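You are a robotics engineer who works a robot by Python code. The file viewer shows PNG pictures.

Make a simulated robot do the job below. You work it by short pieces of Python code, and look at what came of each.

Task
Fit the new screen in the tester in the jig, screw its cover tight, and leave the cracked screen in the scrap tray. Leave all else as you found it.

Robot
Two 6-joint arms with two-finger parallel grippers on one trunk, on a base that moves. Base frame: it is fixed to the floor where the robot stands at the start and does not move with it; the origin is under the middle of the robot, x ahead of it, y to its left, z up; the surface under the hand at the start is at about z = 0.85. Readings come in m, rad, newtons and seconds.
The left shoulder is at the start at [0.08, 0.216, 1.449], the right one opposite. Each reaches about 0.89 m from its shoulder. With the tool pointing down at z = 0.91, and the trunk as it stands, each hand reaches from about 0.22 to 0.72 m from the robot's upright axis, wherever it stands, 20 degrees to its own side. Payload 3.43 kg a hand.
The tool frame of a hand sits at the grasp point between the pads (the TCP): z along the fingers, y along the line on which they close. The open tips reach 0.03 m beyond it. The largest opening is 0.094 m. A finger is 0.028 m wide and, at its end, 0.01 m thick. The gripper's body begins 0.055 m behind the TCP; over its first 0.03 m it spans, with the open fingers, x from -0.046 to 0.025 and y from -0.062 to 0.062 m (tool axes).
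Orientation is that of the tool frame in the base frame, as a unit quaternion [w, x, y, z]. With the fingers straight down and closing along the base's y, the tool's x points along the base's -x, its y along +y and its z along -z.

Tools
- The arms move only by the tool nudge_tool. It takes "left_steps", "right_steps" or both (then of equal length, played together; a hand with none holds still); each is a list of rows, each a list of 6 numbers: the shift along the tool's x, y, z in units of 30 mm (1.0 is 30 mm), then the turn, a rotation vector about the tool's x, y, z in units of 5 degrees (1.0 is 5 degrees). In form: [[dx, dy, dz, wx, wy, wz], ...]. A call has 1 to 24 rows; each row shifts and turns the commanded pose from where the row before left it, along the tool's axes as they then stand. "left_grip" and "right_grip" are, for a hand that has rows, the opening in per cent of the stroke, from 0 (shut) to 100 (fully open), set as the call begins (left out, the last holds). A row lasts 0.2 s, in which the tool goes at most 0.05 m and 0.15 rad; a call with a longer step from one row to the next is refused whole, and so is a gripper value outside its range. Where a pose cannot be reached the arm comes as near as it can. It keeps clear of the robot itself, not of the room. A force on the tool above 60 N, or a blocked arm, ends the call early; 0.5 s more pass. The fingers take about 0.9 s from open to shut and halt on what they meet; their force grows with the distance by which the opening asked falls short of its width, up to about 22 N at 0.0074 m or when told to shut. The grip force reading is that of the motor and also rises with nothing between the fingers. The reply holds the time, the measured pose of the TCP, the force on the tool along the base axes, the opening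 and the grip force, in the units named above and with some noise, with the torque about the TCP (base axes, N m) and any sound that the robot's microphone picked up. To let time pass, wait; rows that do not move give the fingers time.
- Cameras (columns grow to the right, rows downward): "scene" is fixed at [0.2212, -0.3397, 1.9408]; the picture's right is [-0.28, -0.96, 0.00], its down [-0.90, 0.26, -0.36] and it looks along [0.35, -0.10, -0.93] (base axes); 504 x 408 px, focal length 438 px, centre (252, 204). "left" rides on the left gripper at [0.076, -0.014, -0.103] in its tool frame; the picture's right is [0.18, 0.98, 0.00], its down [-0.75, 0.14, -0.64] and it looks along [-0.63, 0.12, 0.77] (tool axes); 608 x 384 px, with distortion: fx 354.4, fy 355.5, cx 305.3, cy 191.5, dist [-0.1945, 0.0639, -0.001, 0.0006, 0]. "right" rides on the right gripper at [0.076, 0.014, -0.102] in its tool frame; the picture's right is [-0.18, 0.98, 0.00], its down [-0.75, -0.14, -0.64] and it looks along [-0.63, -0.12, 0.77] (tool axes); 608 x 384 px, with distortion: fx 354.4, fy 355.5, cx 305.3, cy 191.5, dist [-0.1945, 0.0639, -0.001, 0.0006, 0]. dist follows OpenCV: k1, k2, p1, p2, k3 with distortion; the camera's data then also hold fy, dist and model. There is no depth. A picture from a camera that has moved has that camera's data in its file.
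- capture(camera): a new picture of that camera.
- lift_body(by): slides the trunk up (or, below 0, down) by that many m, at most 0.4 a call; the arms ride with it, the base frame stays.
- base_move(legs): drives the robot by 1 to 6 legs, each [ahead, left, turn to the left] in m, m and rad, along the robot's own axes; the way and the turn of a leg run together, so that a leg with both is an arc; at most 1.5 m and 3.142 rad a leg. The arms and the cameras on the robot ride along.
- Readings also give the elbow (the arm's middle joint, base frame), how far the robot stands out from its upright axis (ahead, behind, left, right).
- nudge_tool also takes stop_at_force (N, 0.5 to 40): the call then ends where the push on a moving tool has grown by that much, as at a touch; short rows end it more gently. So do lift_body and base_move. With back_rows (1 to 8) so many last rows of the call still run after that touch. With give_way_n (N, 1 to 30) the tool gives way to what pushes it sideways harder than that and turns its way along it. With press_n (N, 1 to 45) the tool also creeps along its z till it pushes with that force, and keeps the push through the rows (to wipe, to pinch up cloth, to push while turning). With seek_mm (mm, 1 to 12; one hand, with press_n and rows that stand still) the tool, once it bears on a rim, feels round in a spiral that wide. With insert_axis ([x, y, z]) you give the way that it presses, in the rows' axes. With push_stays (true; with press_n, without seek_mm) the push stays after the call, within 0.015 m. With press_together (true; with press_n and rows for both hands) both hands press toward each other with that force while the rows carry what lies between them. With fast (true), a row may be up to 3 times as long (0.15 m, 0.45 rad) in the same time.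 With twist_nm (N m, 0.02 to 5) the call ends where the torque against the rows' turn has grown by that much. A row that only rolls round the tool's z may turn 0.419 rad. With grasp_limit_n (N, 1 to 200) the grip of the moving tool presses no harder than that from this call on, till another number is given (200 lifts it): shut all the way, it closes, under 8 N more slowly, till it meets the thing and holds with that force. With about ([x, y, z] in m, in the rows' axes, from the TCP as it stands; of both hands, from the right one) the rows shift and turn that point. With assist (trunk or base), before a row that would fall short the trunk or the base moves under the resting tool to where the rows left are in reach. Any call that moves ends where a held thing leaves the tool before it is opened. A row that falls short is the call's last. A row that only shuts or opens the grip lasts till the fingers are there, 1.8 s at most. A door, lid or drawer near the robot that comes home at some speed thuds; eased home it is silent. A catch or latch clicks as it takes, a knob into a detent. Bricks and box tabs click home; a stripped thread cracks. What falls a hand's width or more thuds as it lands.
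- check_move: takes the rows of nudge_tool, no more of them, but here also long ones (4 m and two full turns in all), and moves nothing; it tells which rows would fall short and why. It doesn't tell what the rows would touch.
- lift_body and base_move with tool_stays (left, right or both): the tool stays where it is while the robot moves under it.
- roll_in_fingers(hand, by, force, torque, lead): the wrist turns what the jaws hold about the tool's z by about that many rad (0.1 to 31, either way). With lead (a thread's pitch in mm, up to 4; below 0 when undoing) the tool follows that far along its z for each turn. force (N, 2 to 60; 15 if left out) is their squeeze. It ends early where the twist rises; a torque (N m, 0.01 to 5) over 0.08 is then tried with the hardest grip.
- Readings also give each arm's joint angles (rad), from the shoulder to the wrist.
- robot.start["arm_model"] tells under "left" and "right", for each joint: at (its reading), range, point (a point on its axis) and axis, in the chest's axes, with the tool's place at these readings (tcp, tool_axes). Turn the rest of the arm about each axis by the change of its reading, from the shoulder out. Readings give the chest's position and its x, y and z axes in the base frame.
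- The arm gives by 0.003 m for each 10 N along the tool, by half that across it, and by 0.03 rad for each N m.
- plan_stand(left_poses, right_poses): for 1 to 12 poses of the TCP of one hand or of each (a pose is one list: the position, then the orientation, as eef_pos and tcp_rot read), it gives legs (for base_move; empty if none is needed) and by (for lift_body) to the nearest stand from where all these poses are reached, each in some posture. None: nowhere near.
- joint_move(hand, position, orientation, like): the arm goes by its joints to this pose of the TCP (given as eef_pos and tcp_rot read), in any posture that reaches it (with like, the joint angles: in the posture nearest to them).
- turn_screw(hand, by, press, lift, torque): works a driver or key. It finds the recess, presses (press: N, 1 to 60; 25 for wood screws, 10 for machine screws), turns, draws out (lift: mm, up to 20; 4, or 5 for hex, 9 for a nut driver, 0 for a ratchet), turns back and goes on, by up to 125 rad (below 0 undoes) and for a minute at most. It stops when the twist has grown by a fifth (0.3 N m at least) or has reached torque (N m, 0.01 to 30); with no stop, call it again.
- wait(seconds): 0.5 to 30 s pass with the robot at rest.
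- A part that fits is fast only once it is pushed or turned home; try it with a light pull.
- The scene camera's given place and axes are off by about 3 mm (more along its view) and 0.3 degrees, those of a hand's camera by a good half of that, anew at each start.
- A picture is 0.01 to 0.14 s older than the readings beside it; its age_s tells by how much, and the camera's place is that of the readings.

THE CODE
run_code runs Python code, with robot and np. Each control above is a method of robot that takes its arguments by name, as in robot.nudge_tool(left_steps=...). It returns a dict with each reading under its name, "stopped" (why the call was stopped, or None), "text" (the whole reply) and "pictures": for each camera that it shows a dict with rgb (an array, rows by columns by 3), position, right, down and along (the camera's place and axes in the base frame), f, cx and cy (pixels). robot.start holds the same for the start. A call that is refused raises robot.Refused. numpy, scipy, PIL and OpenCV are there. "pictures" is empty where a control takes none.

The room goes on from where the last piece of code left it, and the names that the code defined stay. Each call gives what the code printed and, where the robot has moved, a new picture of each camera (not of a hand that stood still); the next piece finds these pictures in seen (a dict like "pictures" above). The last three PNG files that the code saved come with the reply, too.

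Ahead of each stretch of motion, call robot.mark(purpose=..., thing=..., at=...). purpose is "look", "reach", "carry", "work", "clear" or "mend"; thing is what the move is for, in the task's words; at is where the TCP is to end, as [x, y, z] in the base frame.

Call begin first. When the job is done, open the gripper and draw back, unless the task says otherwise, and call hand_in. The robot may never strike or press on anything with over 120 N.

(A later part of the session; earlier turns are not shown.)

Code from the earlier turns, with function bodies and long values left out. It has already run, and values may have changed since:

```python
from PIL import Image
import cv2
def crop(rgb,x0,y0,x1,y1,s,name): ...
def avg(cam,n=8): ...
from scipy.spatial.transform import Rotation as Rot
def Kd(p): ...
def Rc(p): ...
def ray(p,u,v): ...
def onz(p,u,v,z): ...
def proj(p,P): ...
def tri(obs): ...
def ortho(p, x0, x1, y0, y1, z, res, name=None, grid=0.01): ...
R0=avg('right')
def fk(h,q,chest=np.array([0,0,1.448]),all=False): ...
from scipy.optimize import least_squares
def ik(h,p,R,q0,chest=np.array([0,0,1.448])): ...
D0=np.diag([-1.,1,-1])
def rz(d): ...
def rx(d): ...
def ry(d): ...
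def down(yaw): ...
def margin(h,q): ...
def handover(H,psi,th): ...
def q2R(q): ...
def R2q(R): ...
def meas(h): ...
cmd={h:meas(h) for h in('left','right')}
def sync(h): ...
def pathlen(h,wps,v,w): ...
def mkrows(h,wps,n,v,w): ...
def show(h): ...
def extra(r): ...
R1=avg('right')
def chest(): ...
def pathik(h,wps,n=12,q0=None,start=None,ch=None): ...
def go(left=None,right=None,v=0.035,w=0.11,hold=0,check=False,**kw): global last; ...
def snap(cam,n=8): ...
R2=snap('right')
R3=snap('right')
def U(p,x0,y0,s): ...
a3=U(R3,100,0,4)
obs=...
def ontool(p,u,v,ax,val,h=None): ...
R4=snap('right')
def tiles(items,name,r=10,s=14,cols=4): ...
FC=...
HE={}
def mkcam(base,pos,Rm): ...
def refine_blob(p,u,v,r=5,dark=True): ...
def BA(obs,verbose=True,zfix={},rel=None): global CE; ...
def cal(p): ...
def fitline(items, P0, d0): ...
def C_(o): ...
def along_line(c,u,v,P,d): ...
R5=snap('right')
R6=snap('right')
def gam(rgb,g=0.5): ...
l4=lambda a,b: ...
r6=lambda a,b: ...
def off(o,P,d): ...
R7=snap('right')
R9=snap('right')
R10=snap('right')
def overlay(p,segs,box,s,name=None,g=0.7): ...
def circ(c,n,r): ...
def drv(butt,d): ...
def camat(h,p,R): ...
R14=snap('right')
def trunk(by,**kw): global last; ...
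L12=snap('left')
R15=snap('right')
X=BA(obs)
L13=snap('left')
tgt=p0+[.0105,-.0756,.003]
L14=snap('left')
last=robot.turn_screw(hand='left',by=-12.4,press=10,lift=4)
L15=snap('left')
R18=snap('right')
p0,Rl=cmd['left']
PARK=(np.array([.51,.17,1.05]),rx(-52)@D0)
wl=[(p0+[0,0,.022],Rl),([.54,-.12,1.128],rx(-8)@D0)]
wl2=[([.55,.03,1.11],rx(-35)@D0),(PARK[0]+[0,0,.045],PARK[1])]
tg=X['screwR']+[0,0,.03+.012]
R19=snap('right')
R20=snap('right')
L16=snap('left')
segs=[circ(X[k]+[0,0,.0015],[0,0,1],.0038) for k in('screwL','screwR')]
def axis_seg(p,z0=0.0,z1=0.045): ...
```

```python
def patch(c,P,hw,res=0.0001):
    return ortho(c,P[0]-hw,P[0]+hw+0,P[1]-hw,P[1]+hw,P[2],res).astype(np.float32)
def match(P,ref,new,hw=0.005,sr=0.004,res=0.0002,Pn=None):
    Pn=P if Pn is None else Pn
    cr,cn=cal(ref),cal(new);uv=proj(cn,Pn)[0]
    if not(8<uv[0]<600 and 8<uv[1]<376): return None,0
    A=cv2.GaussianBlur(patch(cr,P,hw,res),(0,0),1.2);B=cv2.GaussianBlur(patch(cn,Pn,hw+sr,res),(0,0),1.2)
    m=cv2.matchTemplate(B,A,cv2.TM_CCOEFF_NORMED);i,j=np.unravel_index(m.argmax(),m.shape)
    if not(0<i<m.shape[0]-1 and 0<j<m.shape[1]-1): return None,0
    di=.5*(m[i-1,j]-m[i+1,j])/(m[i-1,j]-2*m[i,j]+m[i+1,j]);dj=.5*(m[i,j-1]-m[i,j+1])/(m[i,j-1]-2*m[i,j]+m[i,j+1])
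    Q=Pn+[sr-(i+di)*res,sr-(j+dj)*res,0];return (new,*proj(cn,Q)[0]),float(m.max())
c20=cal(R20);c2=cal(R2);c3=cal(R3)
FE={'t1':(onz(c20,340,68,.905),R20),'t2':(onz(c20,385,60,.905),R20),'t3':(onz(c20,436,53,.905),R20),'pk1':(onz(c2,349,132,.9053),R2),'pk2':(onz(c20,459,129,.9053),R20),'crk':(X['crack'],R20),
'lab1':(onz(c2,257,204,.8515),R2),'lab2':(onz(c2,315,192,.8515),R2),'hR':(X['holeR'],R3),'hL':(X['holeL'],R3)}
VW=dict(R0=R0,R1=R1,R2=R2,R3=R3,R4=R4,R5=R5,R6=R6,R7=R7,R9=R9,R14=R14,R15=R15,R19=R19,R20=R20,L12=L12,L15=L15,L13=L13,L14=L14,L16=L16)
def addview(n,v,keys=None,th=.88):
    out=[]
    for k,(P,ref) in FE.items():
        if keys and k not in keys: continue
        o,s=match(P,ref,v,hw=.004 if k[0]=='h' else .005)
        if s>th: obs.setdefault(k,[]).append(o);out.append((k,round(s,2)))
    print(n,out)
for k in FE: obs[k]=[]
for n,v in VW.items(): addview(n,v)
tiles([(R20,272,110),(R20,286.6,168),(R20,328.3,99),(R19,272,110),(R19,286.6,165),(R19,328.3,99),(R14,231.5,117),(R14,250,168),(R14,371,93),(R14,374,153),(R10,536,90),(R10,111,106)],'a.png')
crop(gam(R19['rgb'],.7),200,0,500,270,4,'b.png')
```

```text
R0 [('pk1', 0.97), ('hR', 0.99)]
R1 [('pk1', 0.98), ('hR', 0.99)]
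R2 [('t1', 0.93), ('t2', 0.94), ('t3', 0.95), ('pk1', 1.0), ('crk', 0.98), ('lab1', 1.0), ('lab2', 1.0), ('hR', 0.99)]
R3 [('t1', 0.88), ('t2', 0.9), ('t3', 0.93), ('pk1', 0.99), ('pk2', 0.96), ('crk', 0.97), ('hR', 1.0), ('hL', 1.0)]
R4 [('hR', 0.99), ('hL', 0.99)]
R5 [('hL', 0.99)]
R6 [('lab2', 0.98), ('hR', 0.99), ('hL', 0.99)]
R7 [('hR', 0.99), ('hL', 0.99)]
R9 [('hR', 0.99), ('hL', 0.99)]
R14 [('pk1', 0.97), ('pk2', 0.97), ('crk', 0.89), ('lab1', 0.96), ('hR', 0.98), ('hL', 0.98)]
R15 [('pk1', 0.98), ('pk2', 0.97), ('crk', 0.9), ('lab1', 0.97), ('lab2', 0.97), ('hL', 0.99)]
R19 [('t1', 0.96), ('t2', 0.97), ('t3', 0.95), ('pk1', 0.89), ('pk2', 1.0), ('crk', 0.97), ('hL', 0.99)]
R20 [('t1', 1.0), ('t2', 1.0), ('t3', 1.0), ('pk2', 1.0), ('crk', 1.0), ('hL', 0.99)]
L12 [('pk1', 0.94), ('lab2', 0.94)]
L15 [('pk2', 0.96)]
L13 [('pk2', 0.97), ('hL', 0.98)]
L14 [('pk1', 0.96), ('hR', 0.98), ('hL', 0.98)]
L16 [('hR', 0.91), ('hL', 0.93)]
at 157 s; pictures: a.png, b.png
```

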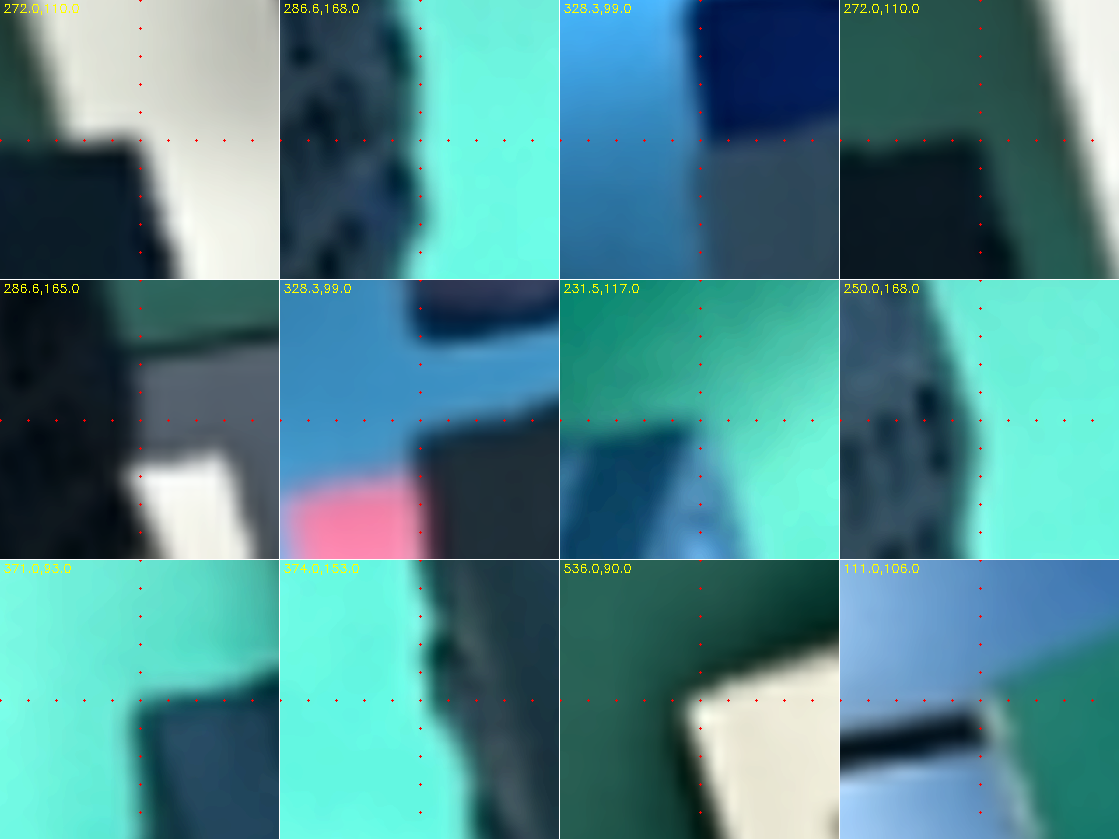

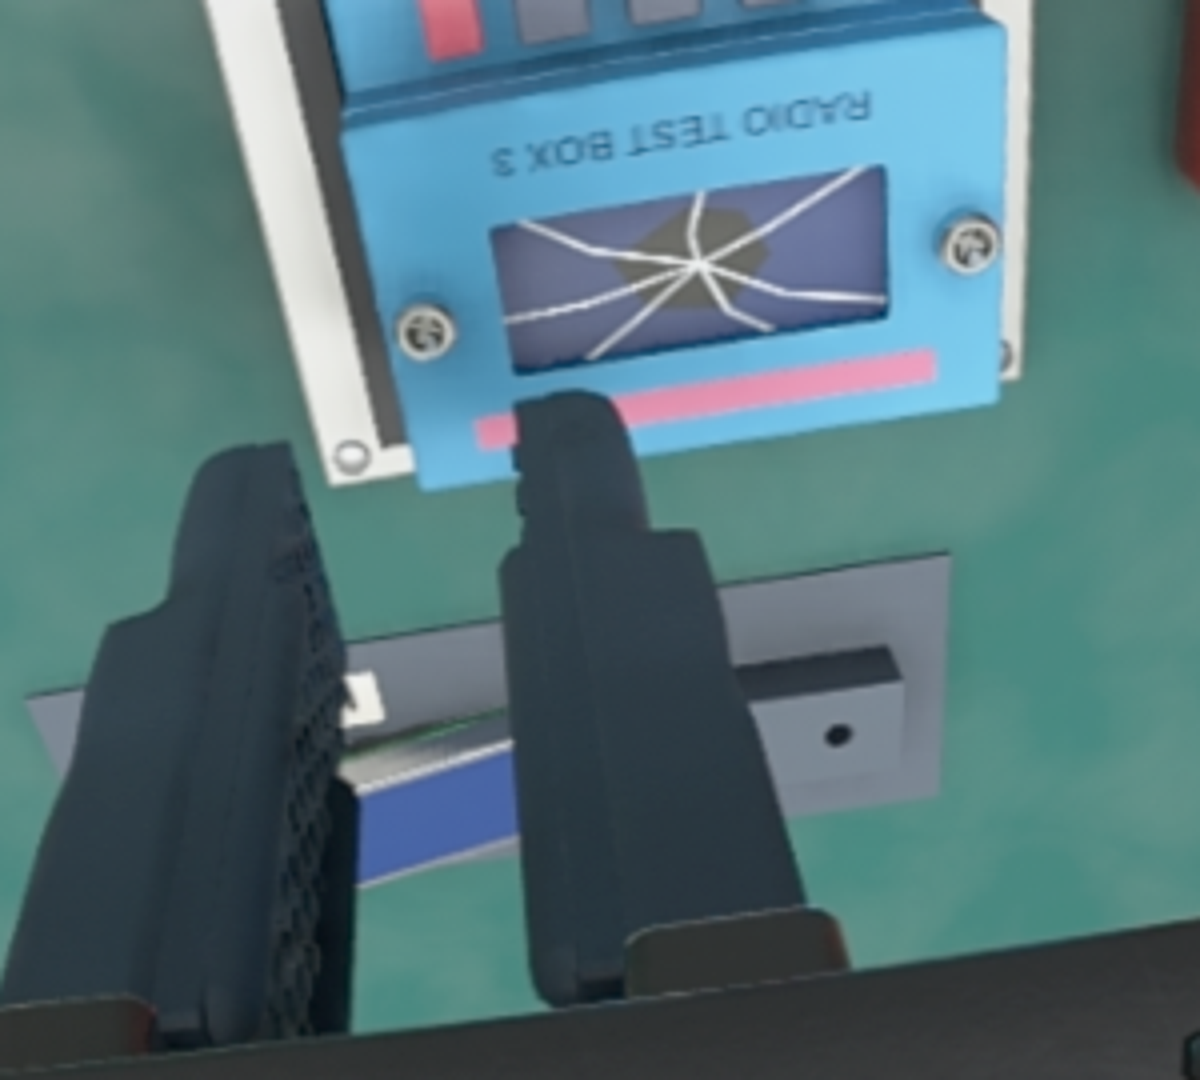

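```python
FC['right']+=[(.0208,1,-1,272.0,109.7),(.0208,1,1,327.8,99.9),(.055,1,-1,231.6,117.0),(.055,-1,-1,249.6,168.5),(.055,1,1,370.7,93.2),(.055,-1,1,374.4,152.5)]
obs['board'].append((R10,534.5,89.8))
a19=U(R19,200,0,4)
obs['plateFR'].append(a19(330,487));obs['plateFL'].append(a19(1020,378));obs['matNL'].append(a19(950,552));obs['matFL'].append(a19(939,796))
obs['covFR'].append(a19(421,492));obs['covNR'].append(a19(342,134));obs['covNL'].append(a19(1006,27));obs['covFL']=[a19(999,402),a3(677,491)]
def BA(obs,verbose=True,zfix={}):
    views=[];idx={}
    obs={k:o for k,o in obs.items() if len(o)>1}
    for o in obs.values():
        for p,_,_ in o:
            if id(p) not in idx: idx[id(p)]=len(views);views.append(p)
    names=list(obs);X0=np.array([tri([C_(o) for o in obs[k]])[0] for k in names]);nv=len(views)
    O=np.array([(j,idx[id(p)],u,v) for j,k in enumerate(names) for p,u,v in obs[k]]);J=O[:,0].astype(int);I=O[:,1].astype(int)
    sg=np.array([(0.2 if names[j] in FE and views[i]['cam']=='right' else .45) for j,i in zip(J,I)])[:,None]
    ci={'right':0,'left':1,'scene':2};vc=np.array([ci[p['cam']] for p in views]);VP=np.array([p['position'] for p in views]);VR=np.array([Rc(p) for p in views])
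    KK=np.array([[Kd(p)[0][0,0],Kd(p)[0][1,1],p['cx'],p['cy'],*Kd(p)[1]] for p in views])[I].T
    def cams(x):
        e=x[:18].reshape(3,6)[vc];n=x[20:20+6*nv].reshape(-1,6)
        return VP+np.einsum('nji,nj->ni',VR,e[:,:3])+n[:,:3],Rot.from_rotvec(e[:,3:]+n[:,3:]).as_matrix()@VR
    def rep(x):
        P,Rm=cams(x);Xp=x[20+6*nv:].reshape(-1,3);c=np.einsum('nij,nj->ni',Rm[I],Xp[J]-P[I]);a=c[:,0]/c[:,2];b=c[:,1]/c[:,2];r2=a*a+b*b
        fx,fy,cx,cy,k1,k2,p1,p2,k3=KK;k=1+k1*r2+k2*r2*r2
        return np.stack([fx*(a*k+2*p1*a*b+p2*(r2+2*a*a))+cx,fy*(b*k+p1*(r2+2*b*b)+2*p2*a*b)+cy],1)-O[:,2:]
    def f(x):
        r=[(rep(x)/sg).ravel()]
        for h in FC:
            e=x[6*ci[h]:][:6];c=mkcam(R0,HE[h][0]+HE[h][1].T@e[:3],Rot.from_rotvec(e[3:]).as_matrix()@HE[h][1]);F=np.array(FC[h])
            d=proj(c,np.stack([F[:,1]*x[18],F[:,2]*(F[:,0]/2+x[19]),np.full(len(F),.03)],1))-F[:,3:]
            r+=[d[:,0]/.5,d[:,1]/np.where(F[:,1]>0,.8,1.5)]
        r+=[x[:12]/np.tile([.002,.002,.004,.004,.004,.004],2),x[12:18]/[.003,.003,.008,.006,.006,.006],x[20:20+6*nv]/np.tile([.0006]*3+[.0018]*3,nv)]
        for k,z in zfix.items(): r.append([(x[20+6*nv+3*names.index(k)+2]-z)/.0004])
        return np.concatenate(r)
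    s=least_squares(f,np.r_[CE['right'],CE['left'],CE['scene'],.0137,.001,np.zeros(6*nv),X0.ravel()],x_scale=1e-3,loss='soft_l1',f_scale=1.5,max_nfev=40)
    x=s.x;Xp=dict(zip(names,x[20+6*nv:].reshape(-1,3)));rr=rep(x)
    for h,i in ci.items(): CE[h]=x[6*i:6*i+6]
    for p,a,b in zip(views,*cams(x)): p['ba']=(a,b)
    print(CE,x[18:20],camat('right',[0,0,0],np.eye(3))['position'])
    if verbose:
        for j,k in enumerate(names): print(k,Xp[k],(J==j).sum(),np.abs(rr[J==j]).max().round(2))
    return Xp
r20=U(R20,240,30,7)
obs['sR2']=[r20(472,641),a19(425.5,335)];obs['sL2']=[a19(972,247),(R20,475.8,94.8)]
X=BA(obs)
t,R,_=axis_seg(R20);print(t,meas('right')[0],cmd['right'][0])
for z in(.9095,.9105): print([onz(*C_(o),z) for o in obs['sR2']+obs['sL2']])
tiles(obs['sR2']+obs['sL2']+obs['screwR'][:2]+obs['screwL'][:2],'a.png',r=12,s=12)
```

```text
{'right': array([ 0.0001, -0.0026,  0.0046,  0.0021, -0.0001,  0.0009]), 'left': array([-0.0019,  0.0002,  0.0027,  0.0013, -0.0029, -0.0026]), 'scene': array([ 0.001 , -0.0001, -0.0027, -0.0021, -0.001 ,  0.0006])} [0.0136 0.0009] [ 0.0754  0.014  -0.0988]
screwR [ 0.5174 -0.2354  0.9074] 6 0.77
screwL [ 0.5069 -0.1601  0.9077] 5 0.33
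winNR [ 0.5047 -0.2261  0.9038] 5 0.41
winNL [ 0.4973 -0.1723  0.904 ] 5 0.26
winFR [ 0.5269 -0.2231  0.904 ] 5 0.3
covFR [ 0.5455 -0.2378  0.9035] 6 0.55
covNL [ 0.479  -0.1576  0.9024] 3 0.49
crack [ 0.5121 -0.1968  0.9013] 5 0.77
pinkA [ 0.5337 -0.2292  0.9039] 5 0.43
pinkB [ 0.5387 -0.2286  0.9043] 6 0.35
holeR [ 0.6329 -0.1893  0.8649] 6 0.31
scrNL [ 0.6255 -0.2159  0.8619] 3 0.25
scrFL [ 0.6522 -0.2105  0.8623] 2 0.39
blkbot [ 0.6229 -0.2045  0.8519] 3 0.3
blktop [ 0.6229 -0.2045  0.8642] 3 0.35
holeL [ 0.6279 -0.1536  0.8651] 5 0.23
matNL [ 0.5928 -0.1314  0.8499] 6 0.45
matFL [ 0.6586 -0.1224  0.8506] 6 0.55
tipb [0.7141 0.0124 0.8574] 3 0.32
plateFL [ 0.5519 -0.1264  0.8553] 4 0.62
plateFR [ 0.5696 -0.256   0.8561] 4 0.43
board [ 0.7407 -0.0287  0.855 ] 4 0.62
covNR [ 0.491  -0.2451  0.9032] 4 0.37
tip1 [ 0.5073 -0.1614  0.9202] 2 0.39
t1 [ 0.4954 -0.2205  0.9046] 4 0.16
t2 [ 0.4925 -0.2015  0.9046] 4 0.08
t3 [ 0.4897 -0.1797  0.9044] 4 0.13
pk1 [ 0.5365 -0.2277  0.9043] 9 1.47
pk2 [ 0.5274 -0.1621  0.9042] 7 0.23
crk [ 0.5135 -0.1978  0.9012] 6 0.21
lab1 [ 0.6302 -0.3083  0.8517] 3 0.08
lab2 [ 0.6235 -0.2561  0.8514] 4 0.2
hR [ 0.6327 -0.1892  0.8649] 11 0.11
hL [ 0.628  -0.1537  0.8648] 13 0.27
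covFL [ 0.533  -0.1502  0.9037] 2 0.07
sR2 [ 0.5178 -0.2355  0.909 ] 2 0.22
sL2 [ 0.5064 -0.1608  0.9105] 2 0.16
[ 0.5172 -0.2361  0.9511] [ 0.5155 -0.2361  0.9522] [ 0.5165 -0.2361  0.9516]
[array([ 0.5176, -0.2356,  0.9095]), array([ 0.5176, -0.2354,  0.9095]), array([ 0.5069, -0.1605,  0.9095]), array([ 0.5068, -0.1603,  0.9095])]
[array([ 0.517 , -0.2356,  0.9105]), array([ 0.5172, -0.2353,  0.9105]), array([ 0.5065, -0.1609,  0.9105]), array([ 0.5064, -0.1608,  0.9105])]
at 157 s; pictures: a.png
```

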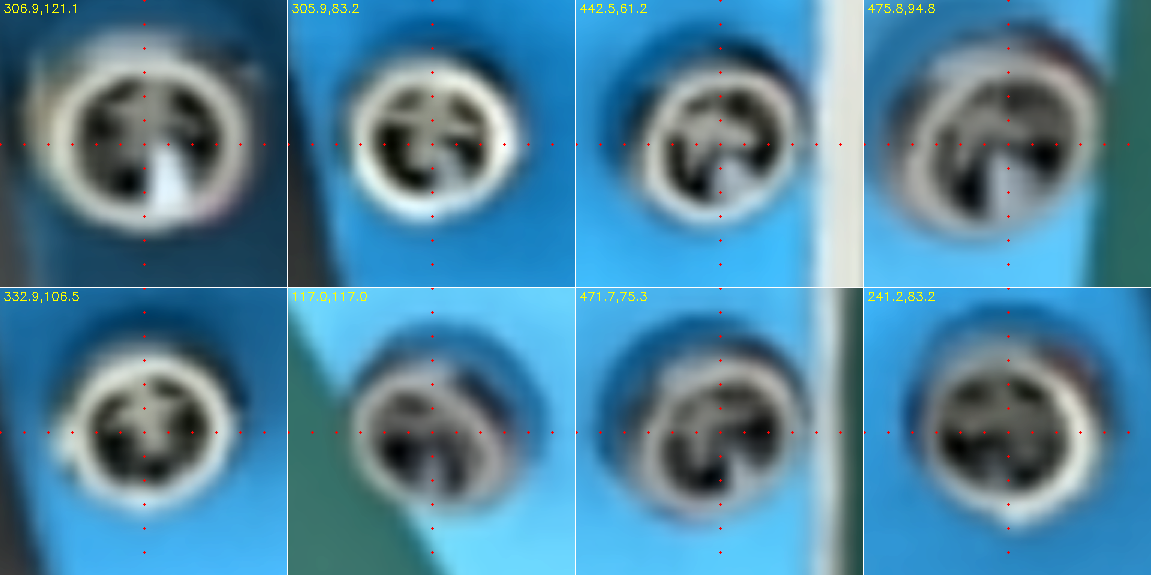

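```python
for k in FE: FE[k]=(X[k],FE[k][1])
FE['crk']=(X['crk'],R20);FE['pk1']=(X['pk1'],R2)
def locate(p,keys=None,th=.9,verbose=True):
    p.pop('ba',None);c0=cal(p);M=[]
    for k,(P,ref) in FE.items():
        if keys is not None and k not in keys: continue
        o,s=match(P,ref,p,hw=.004 if k[0] in 'hb' else .005)
        if s>th: M.append((k,P,o[1],o[2]))
    def cam(x): return mkcam(c0,c0['position']+x[:3],Rot.from_rotvec(x[3:]).as_matrix()@Rc(c0))
    if M:
        PP=np.array([m[1] for m in M]);UV=np.array([m[2:] for m in M])
        s=least_squares(lambda x:np.r_[((proj(cam(x),PP)-UV)/.25).ravel(),x[:3]/.0007,x[3:]/.0018],np.zeros(6),x_scale=1e-3,loss='soft_l1',f_scale=1.5)
        c=cam(s.x);p['ba']=(c['position'],Rc(c))
        if verbose: print('feat',[(m[0],round(float(e),2)) for m,e in zip(M,np.linalg.norm(proj(c,PP)-UV,axis=1))])
    t,R,_=axis_seg(p);p['tcp']=(t,R)
    if verbose: print('tcp',t,'tipmid',t+R[:,2]*.03,'ypr',np.round(Rot.from_matrix(R@D0.T).as_euler('ZYX',degrees=True),2))
    return t,R
SR=np.array([.5174,-.2355]);SL=np.array([.5068,-.1603]);ZC=.9042
t,R=locate(R20)
def tipmid(p): return p['tcp'][0]+p['tcp'][1][:,2]*.03
tg=cmd['right'][0]+np.r_[SR,ZC+.0007]-tipmid(R20)
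go(right=[(tg,cmd['right'][1])],v=0.004,hold=2)
R21=snap('right');locate(R21)
overlay(R21,[circ(np.r_[SR,.909],[0,0,1],.0035)]+axis_seg(R21)[2],(250,70,370,190),8,'a.png');
```

```text
feat [('t1', 0.11), ('t2', 0.03), ('t3', 0.04), ('pk2', 0.21), ('crk', 0.13), ('hL', 0.75)]
tcp [ 0.5157 -0.2357  0.9512] tipmid [ 0.5158 -0.2357  0.9212] ypr [ 7.45 -0.13 -0.03]
right p [ 0.5181 -0.2354  0.9357] err mm [0.  0.5 0.4] rot err deg [-0.11 -0.01 -0.25] F [0.0, 0.3, 0.4] T [-0.02, 0.01, -0.02] w 0.0208 gf 0.0
right joints allow a turn about the tool's z of: [3.142, -2.793] | chest position: [0.0008, -0.0011, 1.4499]
feat [('t2', 0.07), ('t3', 0.06), ('pk2', 0.19), ('crk', 0.1), ('hL', 0.45)]
tcp [ 0.5169 -0.235   0.935 ] tipmid [ 0.5169 -0.235   0.905 ] ypr [ 7.44 -0.07 -0.  ]
at 159 s; pictures: scene, right, a.png
```

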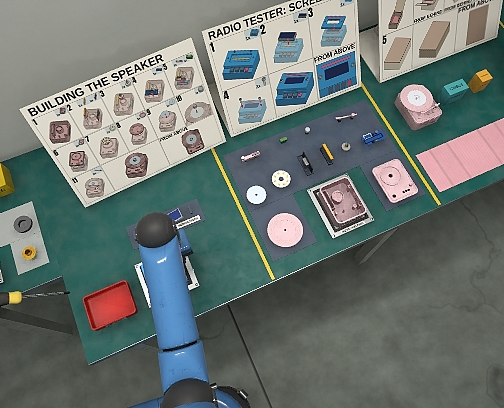

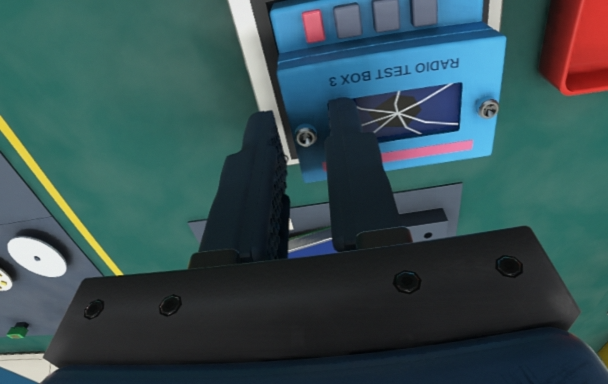

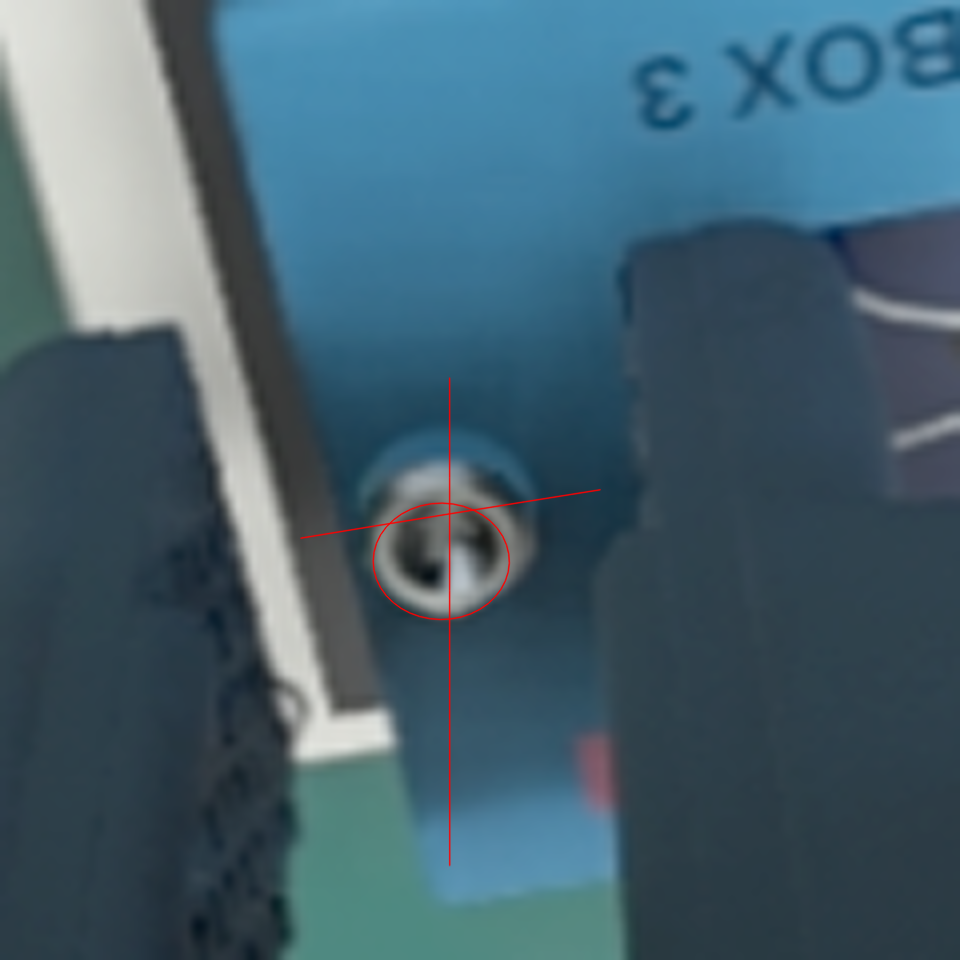

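```python
X=BA(obs,verbose=False)
def frozen(p): q=dict(p);return q
for k in FE: FE[k]=(X[k],frozen(FE[k][1]))
locate(R21)
robot.mark(purpose='work',thing='right cover screw',at=(cmd['right'][0]+[0,0,.004]).tolist())
atR=(cmd['right'][0].copy(),meas('right')[0])
last=robot.roll_in_fingers(hand='right',by=-31,force=15,lead=-0.7);extra(last);show('right');print(last['time_s'],last['right_joint angles']);sync('right')
R22=snap('right');locate(R22)
overlay(R22,[circ(np.r_[SR,ZC],[0,0,1],.0022)]+axis_seg(R22)[2],(250,70,370,190),8,'a.png');
```

```text
{'right': array([ 0.0001, -0.0026,  0.0046,  0.0021, -0.0001,  0.0009]), 'left': array([-0.0019,  0.0002,  0.0027,  0.0013, -0.0029, -0.0026]), 'scene': array([ 0.001 , -0.0001, -0.0027, -0.0021, -0.001 ,  0.0006])} [0.0136 0.0009] [ 0.0754  0.014  -0.0988]
feat [('t1', 0.05), ('t2', 0.01), ('t3', 0.07), ('pk2', 0.08), ('crk', 0.08), ('hL', 0.34)]
tcp [ 0.5185 -0.2353  0.9346] tipmid [ 0.5185 -0.2353  0.9046] ypr [7.61 0.04 0.05]
chest position: [0.0008, -0.0012, 1.4499] | fingers rolled: -21.293 | strokes: 8 | stopped: it has come off its thread and is still held
right p [ 0.5183 -0.2356  0.9424] err mm [0.2 0.3 7.1] rot err deg [  0.13   0.31 140.5 ] F [0.0, -0.2, 0.6] T [-0.03, 0.02, 0.01] w 0.0082 gf 14.0
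214.6 [0.045, 0.237, 0.0, 1.583, -0.002, -1.822, -2.632]
feat [('pk2', 0.13), ('hL', 0.06)]
tcp [ 0.5181 -0.2351  0.9415] tipmid [ 0.518  -0.2352  0.9115] ypr [148.07  -0.12   0.25]
at 215 s; pictures: scene, right, a.png
```

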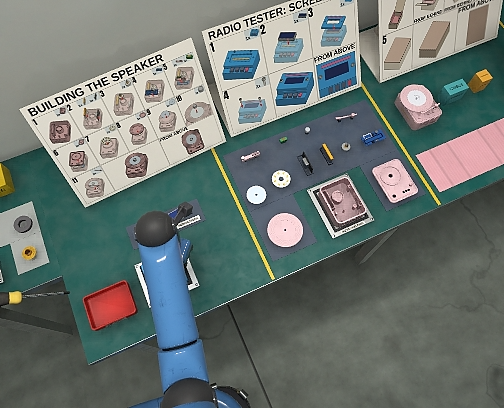

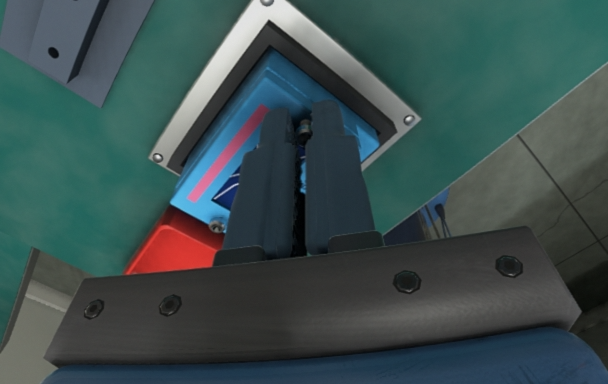

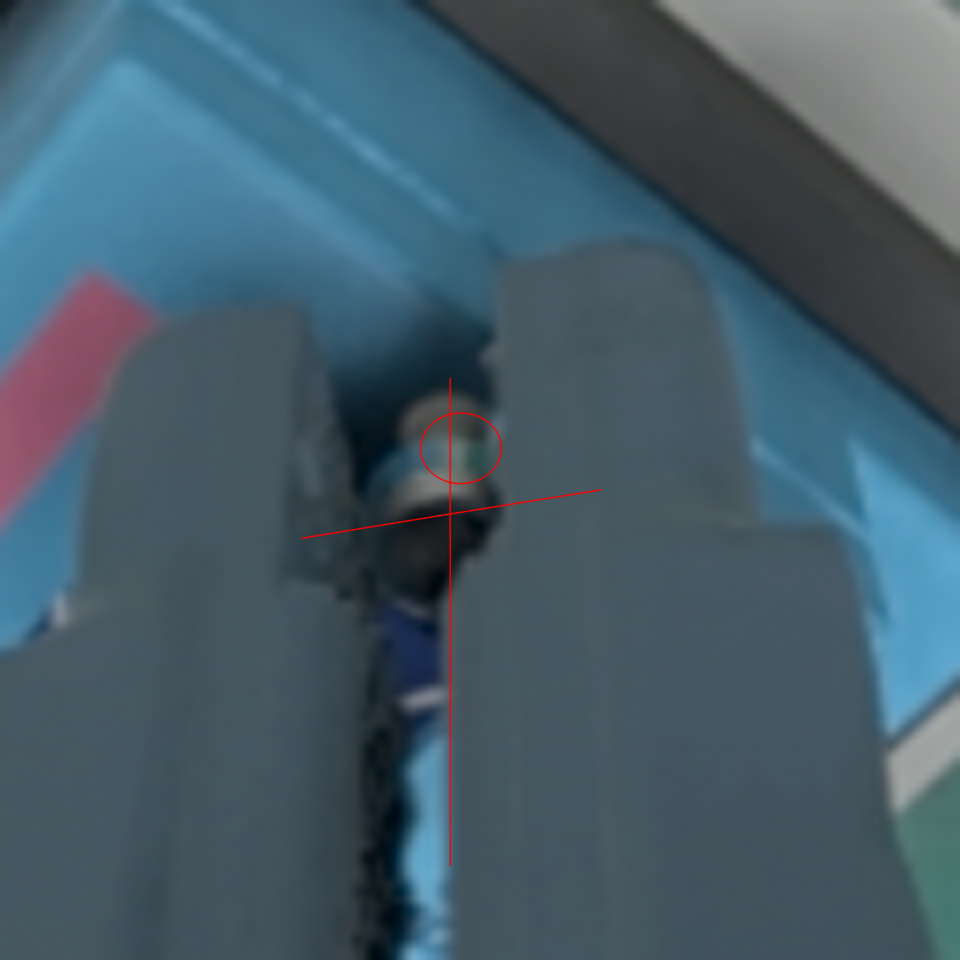

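```python
p0,Rr=cmd['right'];offR=(p0.copy(),Rr.copy())
robot.mark(purpose='carry',thing='right cover screw to the screw block',at=(X['hR']+[0,0,.031]).tolist())
go(right=[(p0+[0,0,.022],down(148.2))],v=0.005)
R23=snap('right');locate(R23)
overlay(R23,[circ(np.r_[SR,ZC],[0,0,1],.0022)]+axis_seg(R23)[2],(250,70,370,190),8,'a.png');
its=[(p,*proj(cal(p),X[k])[0]) for p in (R22,R23) for k in('plateFL','matNL','covFR','covNR','covFL','pinkA')]
tiles(its,'b.png',r=8,s=14,cols=6)
```

```text
right p [ 0.517  -0.2345  0.9637] err mm [-1.3  1.1 -0.7] rot err deg [-0.19  0.17  0.  ] F [0.1, -0.1, 0.3] T [-0.01, 0.03, -0.01] w 0.0082 gf 14.0
right joints allow a turn about the tool's z of: [5.585, -0.349] | chest position: [0.0007, -0.0011, 1.4499]
feat [('pk1', 0.09), ('pk2', 0.2), ('hL', 0.31)]
tcp [ 0.5176 -0.2341  0.9633] tipmid [ 0.5175 -0.2342  0.9333] ypr [148.     0.03   0.21]
at 216 s; pictures: scene, right, a.png, b.png
```

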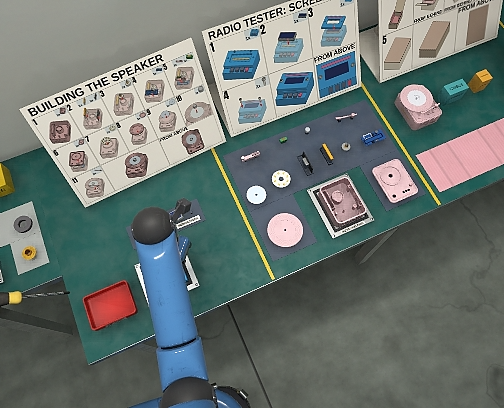

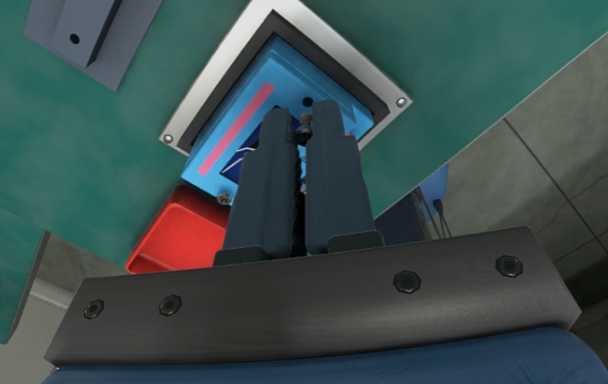

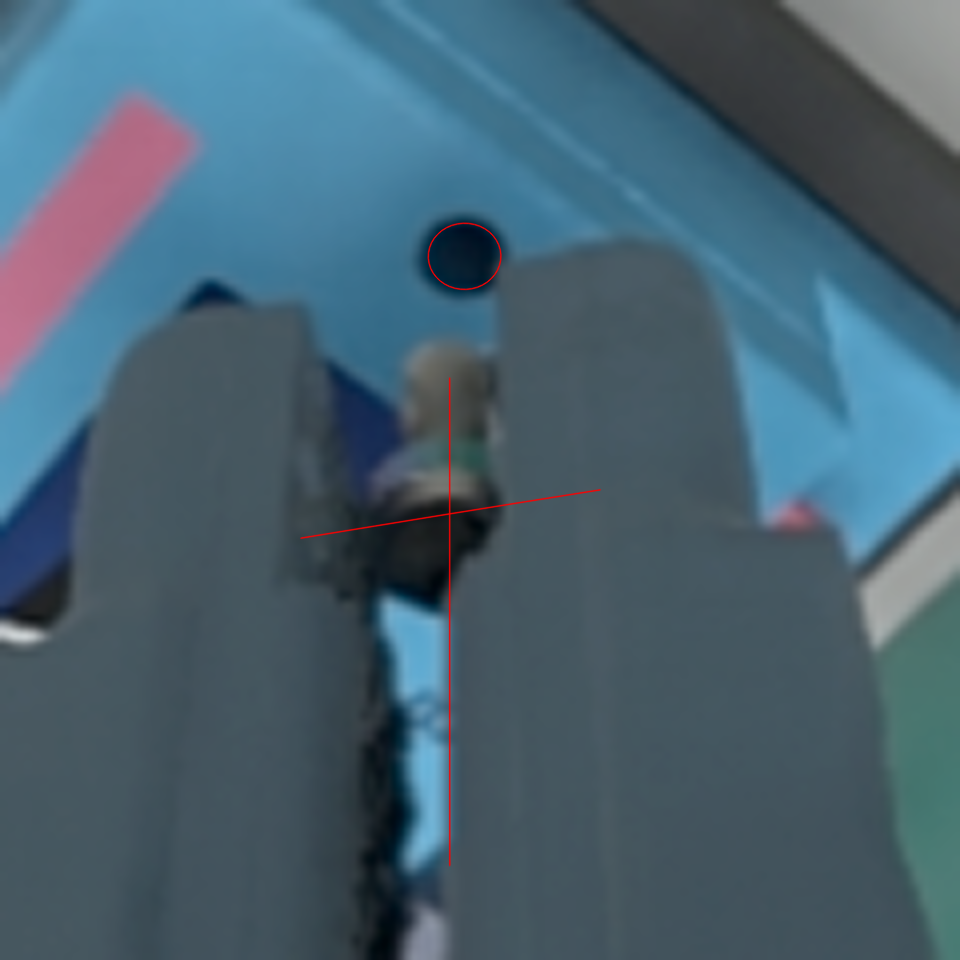

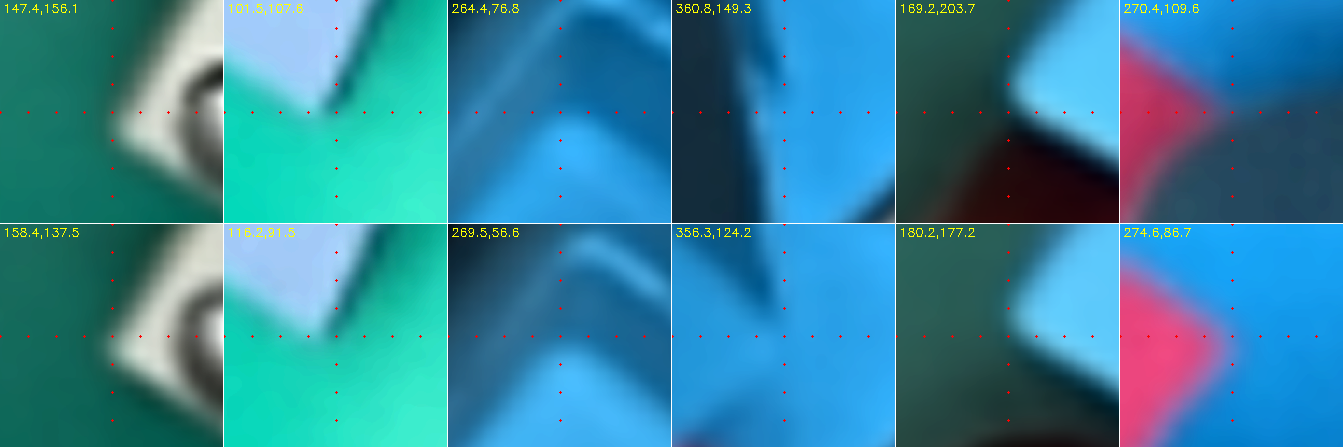

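```python
for n,v in(('R21',R21),('R22',R22),('R23',R23)): addview(n,v)
CT=camat('right',[0,0,0],np.eye(3))
def tool_pt(u,v,z):
    c=camat('right',[0,0,0],np.eye(3));return onz(c,u,v,z)
stip=tool_pt(250+445/8-.5,70+376/8-.5,.0443);print(stip)
Rr=down(7.7);tg=X['hR']+[0,0,.014]-Rr@stip
go(right=[(np.r_[tg[:2]*.6+p0[:2]*.4,.964],down(50)),(tg,Rr)],v=0.025,w=0.13)
R24=snap('right');locate(R24);L17=snap('left',16)
overlay(R24,[circ(X['hR'],[0,0,1],.0027)]+axis_seg(R24)[2],(250,70,370,190),8,'a.png');
t,R=R24['tcp'];overlay(L17,[circ(X['hR'],[0,0,1],.0027),circ(X['hL'],[0,0,1],.0027),circ(t+R@stip,[0,0,1],.0022)],(195,40,275,100),14,'b.png');
```

```text
R21 [('t1', 0.92), ('t2', 0.99), ('t3', 0.99), ('pk2', 1.0), ('crk', 0.99), ('hL', 0.99)]
R22 [('pk2', 1.0), ('hL', 0.98)]
R23 [('pk1', 0.98), ('pk2', 1.0), ('hL', 0.98)]
[ 0.0005 -0.0002  0.0443]
right p [ 0.6322 -0.1889  0.9251] err mm [-1.   0.   1.9] rot err deg [ 0.    0.   -0.02] F [0.4, 0.3, 0.3] T [-0.01, -0.02, 0.03] w 0.0082 gf 14.9
right joints allow a turn about the tool's z of: [2.967, -2.793] | chest position: [0.0007, -0.0012, 1.4499]
feat [('lab1', 0.1), ('lab2', 0.22), ('hR', 0.2), ('hL', 0.28)]
tcp [ 0.6331 -0.1891  0.9238] tipmid [ 0.6331 -0.189   0.8938] ypr [7.71 0.06 0.19]
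at 221 s; pictures: scene, right, a.png, b.png
```

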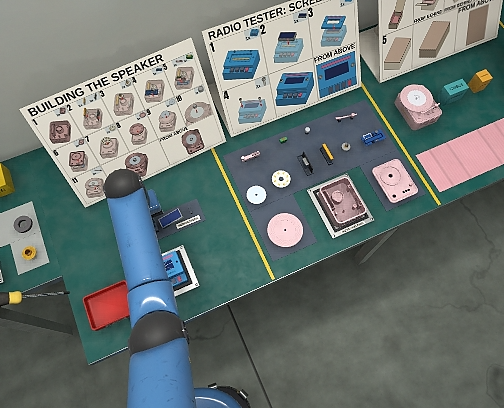

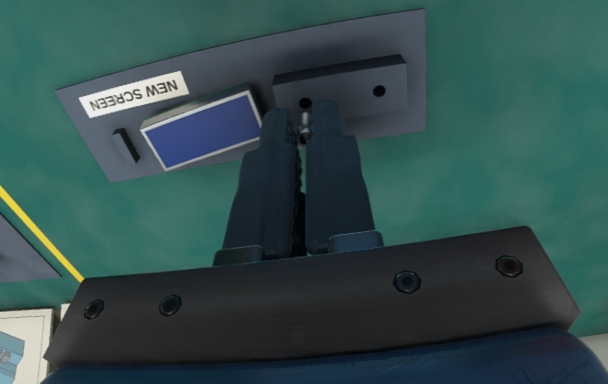

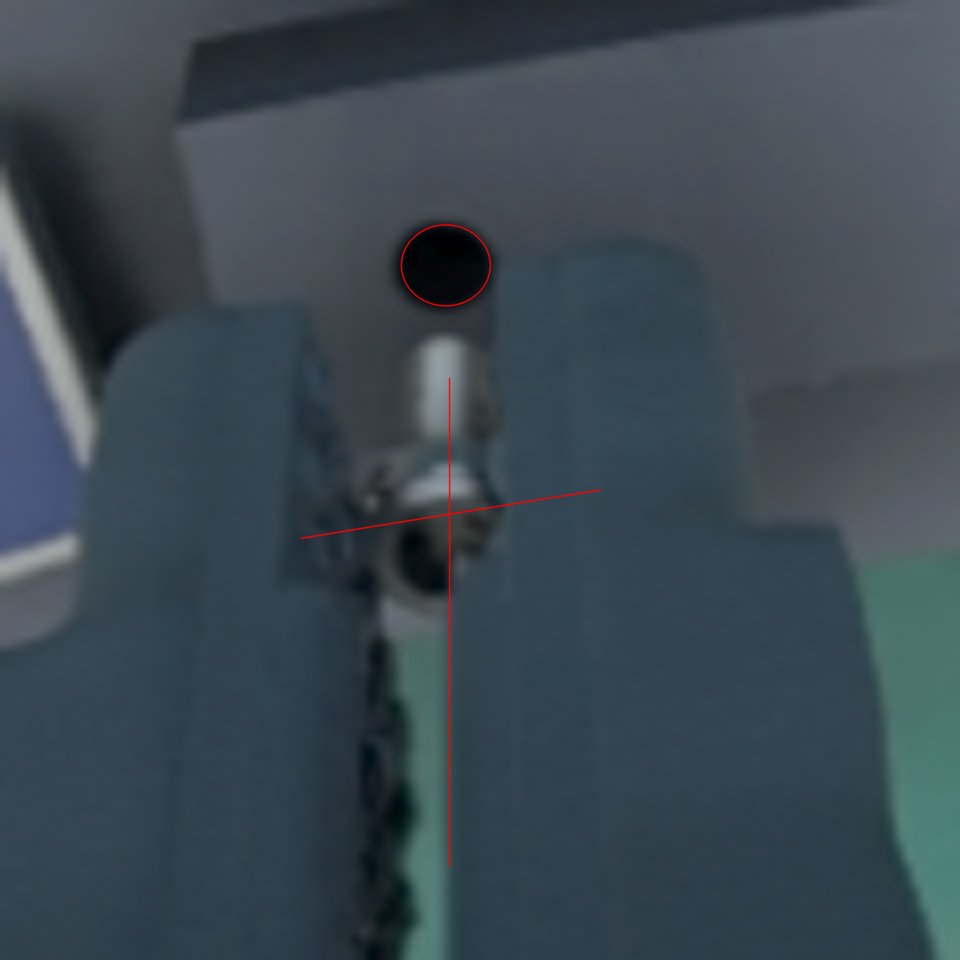

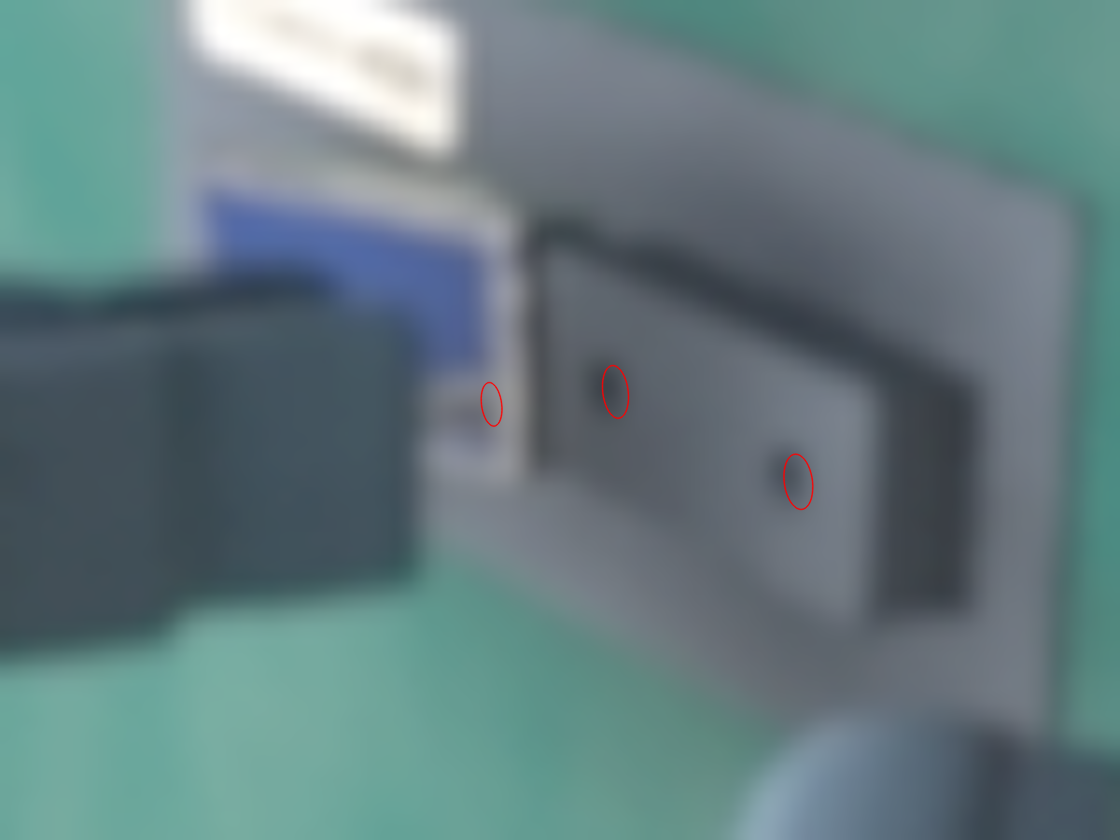

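```python
def lower(dz,v=0.001,f=2.0,dxy=(0,0),h='right',**kw):
    return go(**{h:[(cmd[h][0]+[dxy[0],dxy[1],-dz],cmd[h][1])]},v=v,stop_at_force=f,**kw)
go(right=[(cmd['right'][0]+[0,0,-.0125],Rr)],v=0.004)
R25=snap('right');t,R=locate(R25);e=X['hR']-(t+R@stip);print('err',e*1e3)
if np.linalg.norm(e[:2])<.0005:
    lower(.011,v=.0008)
    R26=snap('right');t,R=locate(R26);print(t+R@stip-X['hR'])
    a=np.hstack([overlay(p,[circ(X['hR'],[0,0,1],.0028)],(270,90,340,160),8) for p in(R25,R26)]);Image.fromarray(a).save('a.png')
```

```text
right p [ 0.6322 -0.1887  0.9105] err mm [-1.   0.2 -0.2] rot err deg [0.11 0.01 0.21] F [0.5, -1.0, -0.2] T [-0.01, -0.02, 0.01] w 0.0082 gf 14.4
right joints allow a turn about the tool's z of: [2.967, -2.793] | chest position: [0.0008, -0.0012, 1.4499]
feat [('lab1', 0.08), ('lab2', 0.26), ('hL', 0.18)]
tcp [ 0.6323 -0.1885  0.9113] tipmid [ 0.6323 -0.1884  0.8813] ypr [ 7.83 -0.05  0.11]
err [ 0.9044 -0.5134 -2.0297]
at 222 s; pictures: scene, right
```

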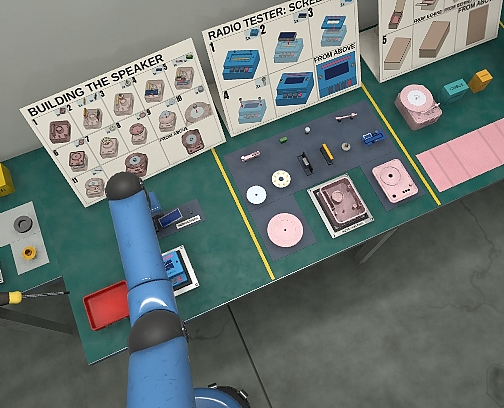

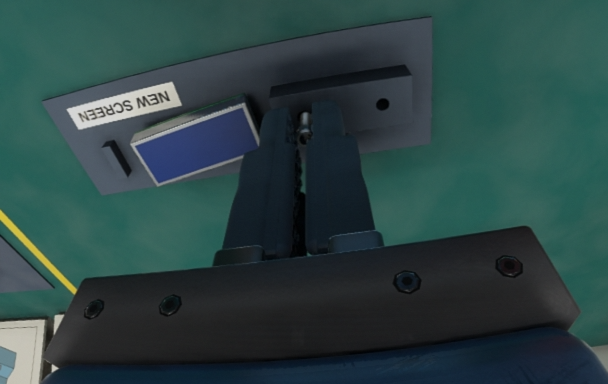

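```python
def servo(pt,target,tol=.00035,n=3,keys=None,dz=0.):
    for i in range(n+1):
        p=snap('right',6);t,R=locate(p,keys,verbose=False);e=np.array(target)[:2]-(t+R@pt)[:2];print('err mm',e*1e3,'z',(t+R@pt)[2])
        if np.linalg.norm(e)<tol: return p,True
        if i<n: go(right=[(cmd['right'][0]+np.r_[e,-dz],cmd['right'][1])])
    return p,False
R25,ok=servo(stip,X['hR'],dz=.0003)
if ok:
    lower(.011,v=.0008)
R26=snap('right');t,R=locate(R26);print(t+R@stip-X['hR'])
a=np.hstack([overlay(p,[circ(X['hR'],[0,0,1],.0028)],(270,90,340,160),8) for p in(R25,R26)]);Image.fromarray(a).save('a.png')
```

```text
err mm [ 0.9037 -0.5125] z 0.8669758269148443
right p [ 0.6334 -0.1879  0.9121] err mm [-0.8  1.5  1.7] rot err deg [0.11 0.01 0.21] F [0.5, 0.5, 0.0] T [0.04, 0.02, 0.07] w 0.0082 gf 14.1
right joints allow a turn about the tool's z of: [2.967, -2.793] | chest position: [0.0008, -0.0011, 1.4499]
err mm [-0.4323 -0.4854] z 0.8666261288505475
right p [ 0.6338 -0.1895  0.9114] err mm [0.1 0.4 1.3] rot err deg [0.11 0.01 0.21] F [0.6, -0.2, 0.3] T [0.02, 0.01, 0.0] w 0.0082 gf 14.3
right joints allow a turn about the tool's z of: [2.967, -2.793] | chest position: [0.0008, -0.0012, 1.4499]
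err mm [0.435  0.4203] z 0.8663023329051299
right p [ 0.6338 -0.1894  0.9114] err mm [-0.4  0.1  1.6] rot err deg [0.11 0.01 0.21] F [-0.1, 1.1, 0.1] T [-0.02, 0.01, -0.03] w 0.0082 gf 14.3
right joints allow a turn about the tool's z of: [2.967, -2.793] | chest position: [0.0008, -0.0011, 1.4499]
err mm [0.3852 0.3151] z 0.866193275658991
feat [('lab1', 0.07), ('lab2', 0.29), ('hL', 0.19)]
tcp [ 0.6328 -0.1893  0.9105] tipmid [ 0.6329 -0.1893  0.8805] ypr [ 7.86 -0.06  0.13]
[-0.0004 -0.0003  0.0012]
at 223 s; pictures: scene, a.png
```

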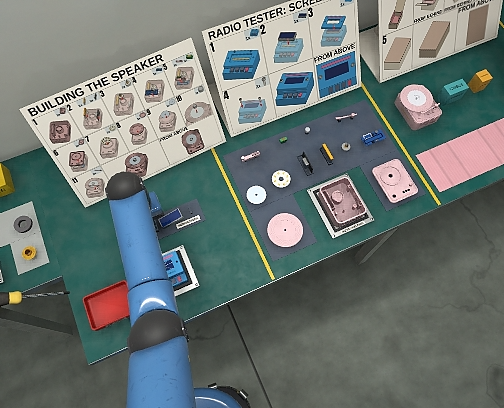

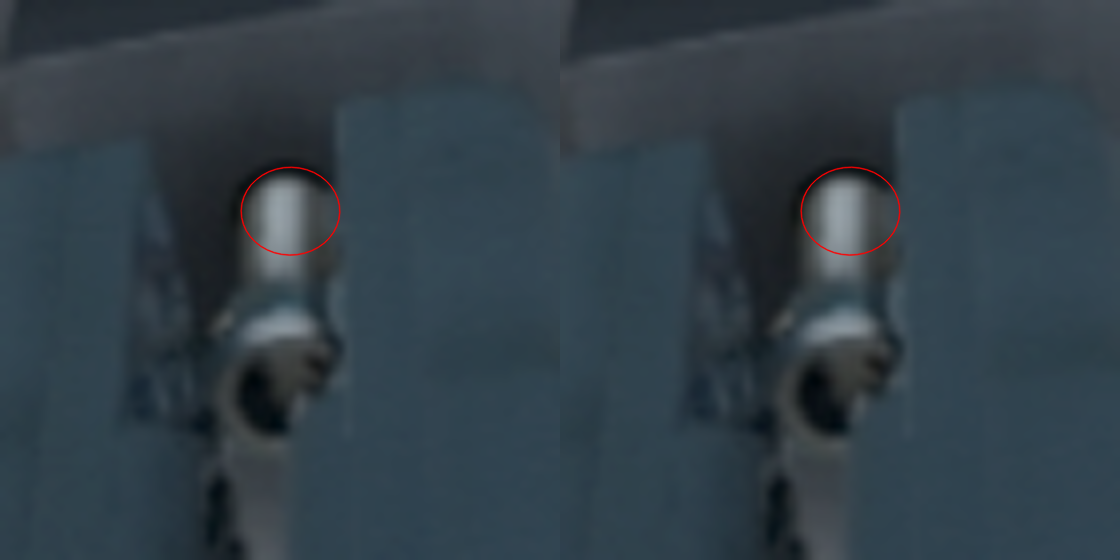

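```python
lower(.012,v=.0008)
R26=snap('right');t,R=locate(R26);print(t+R@stip-X['hR'])
a=np.hstack([overlay(p,[circ(X['hR'],[0,0,1],.0028)],(270,90,340,160),8) for p in(R25,R26)]);Image.fromarray(a).save('a.png')
```

```text
right p [ 0.6331 -0.1895  0.8991] err mm [-1.1  0.   1.3] rot err deg [0.11 0.12 0.21] F [0.3, 0.5, 0.2] T [-0.02, 0.0, 0.01] w 0.0082 gf 14.1
right joints allow a turn about the tool's z of: [2.967, -2.793] | chest position: [0.0008, -0.0012, 1.4499]
feat [('lab1', 0.09), ('lab2', 0.27), ('hL', 0.2)]
tcp [ 0.6338 -0.1894  0.8983] tipmid [ 0.6338 -0.1893  0.8683] ypr [ 7.85 -0.08  0.11]
[ 0.0006 -0.0004 -0.011 ]
at 227 s; pictures: scene, right, a.png
```

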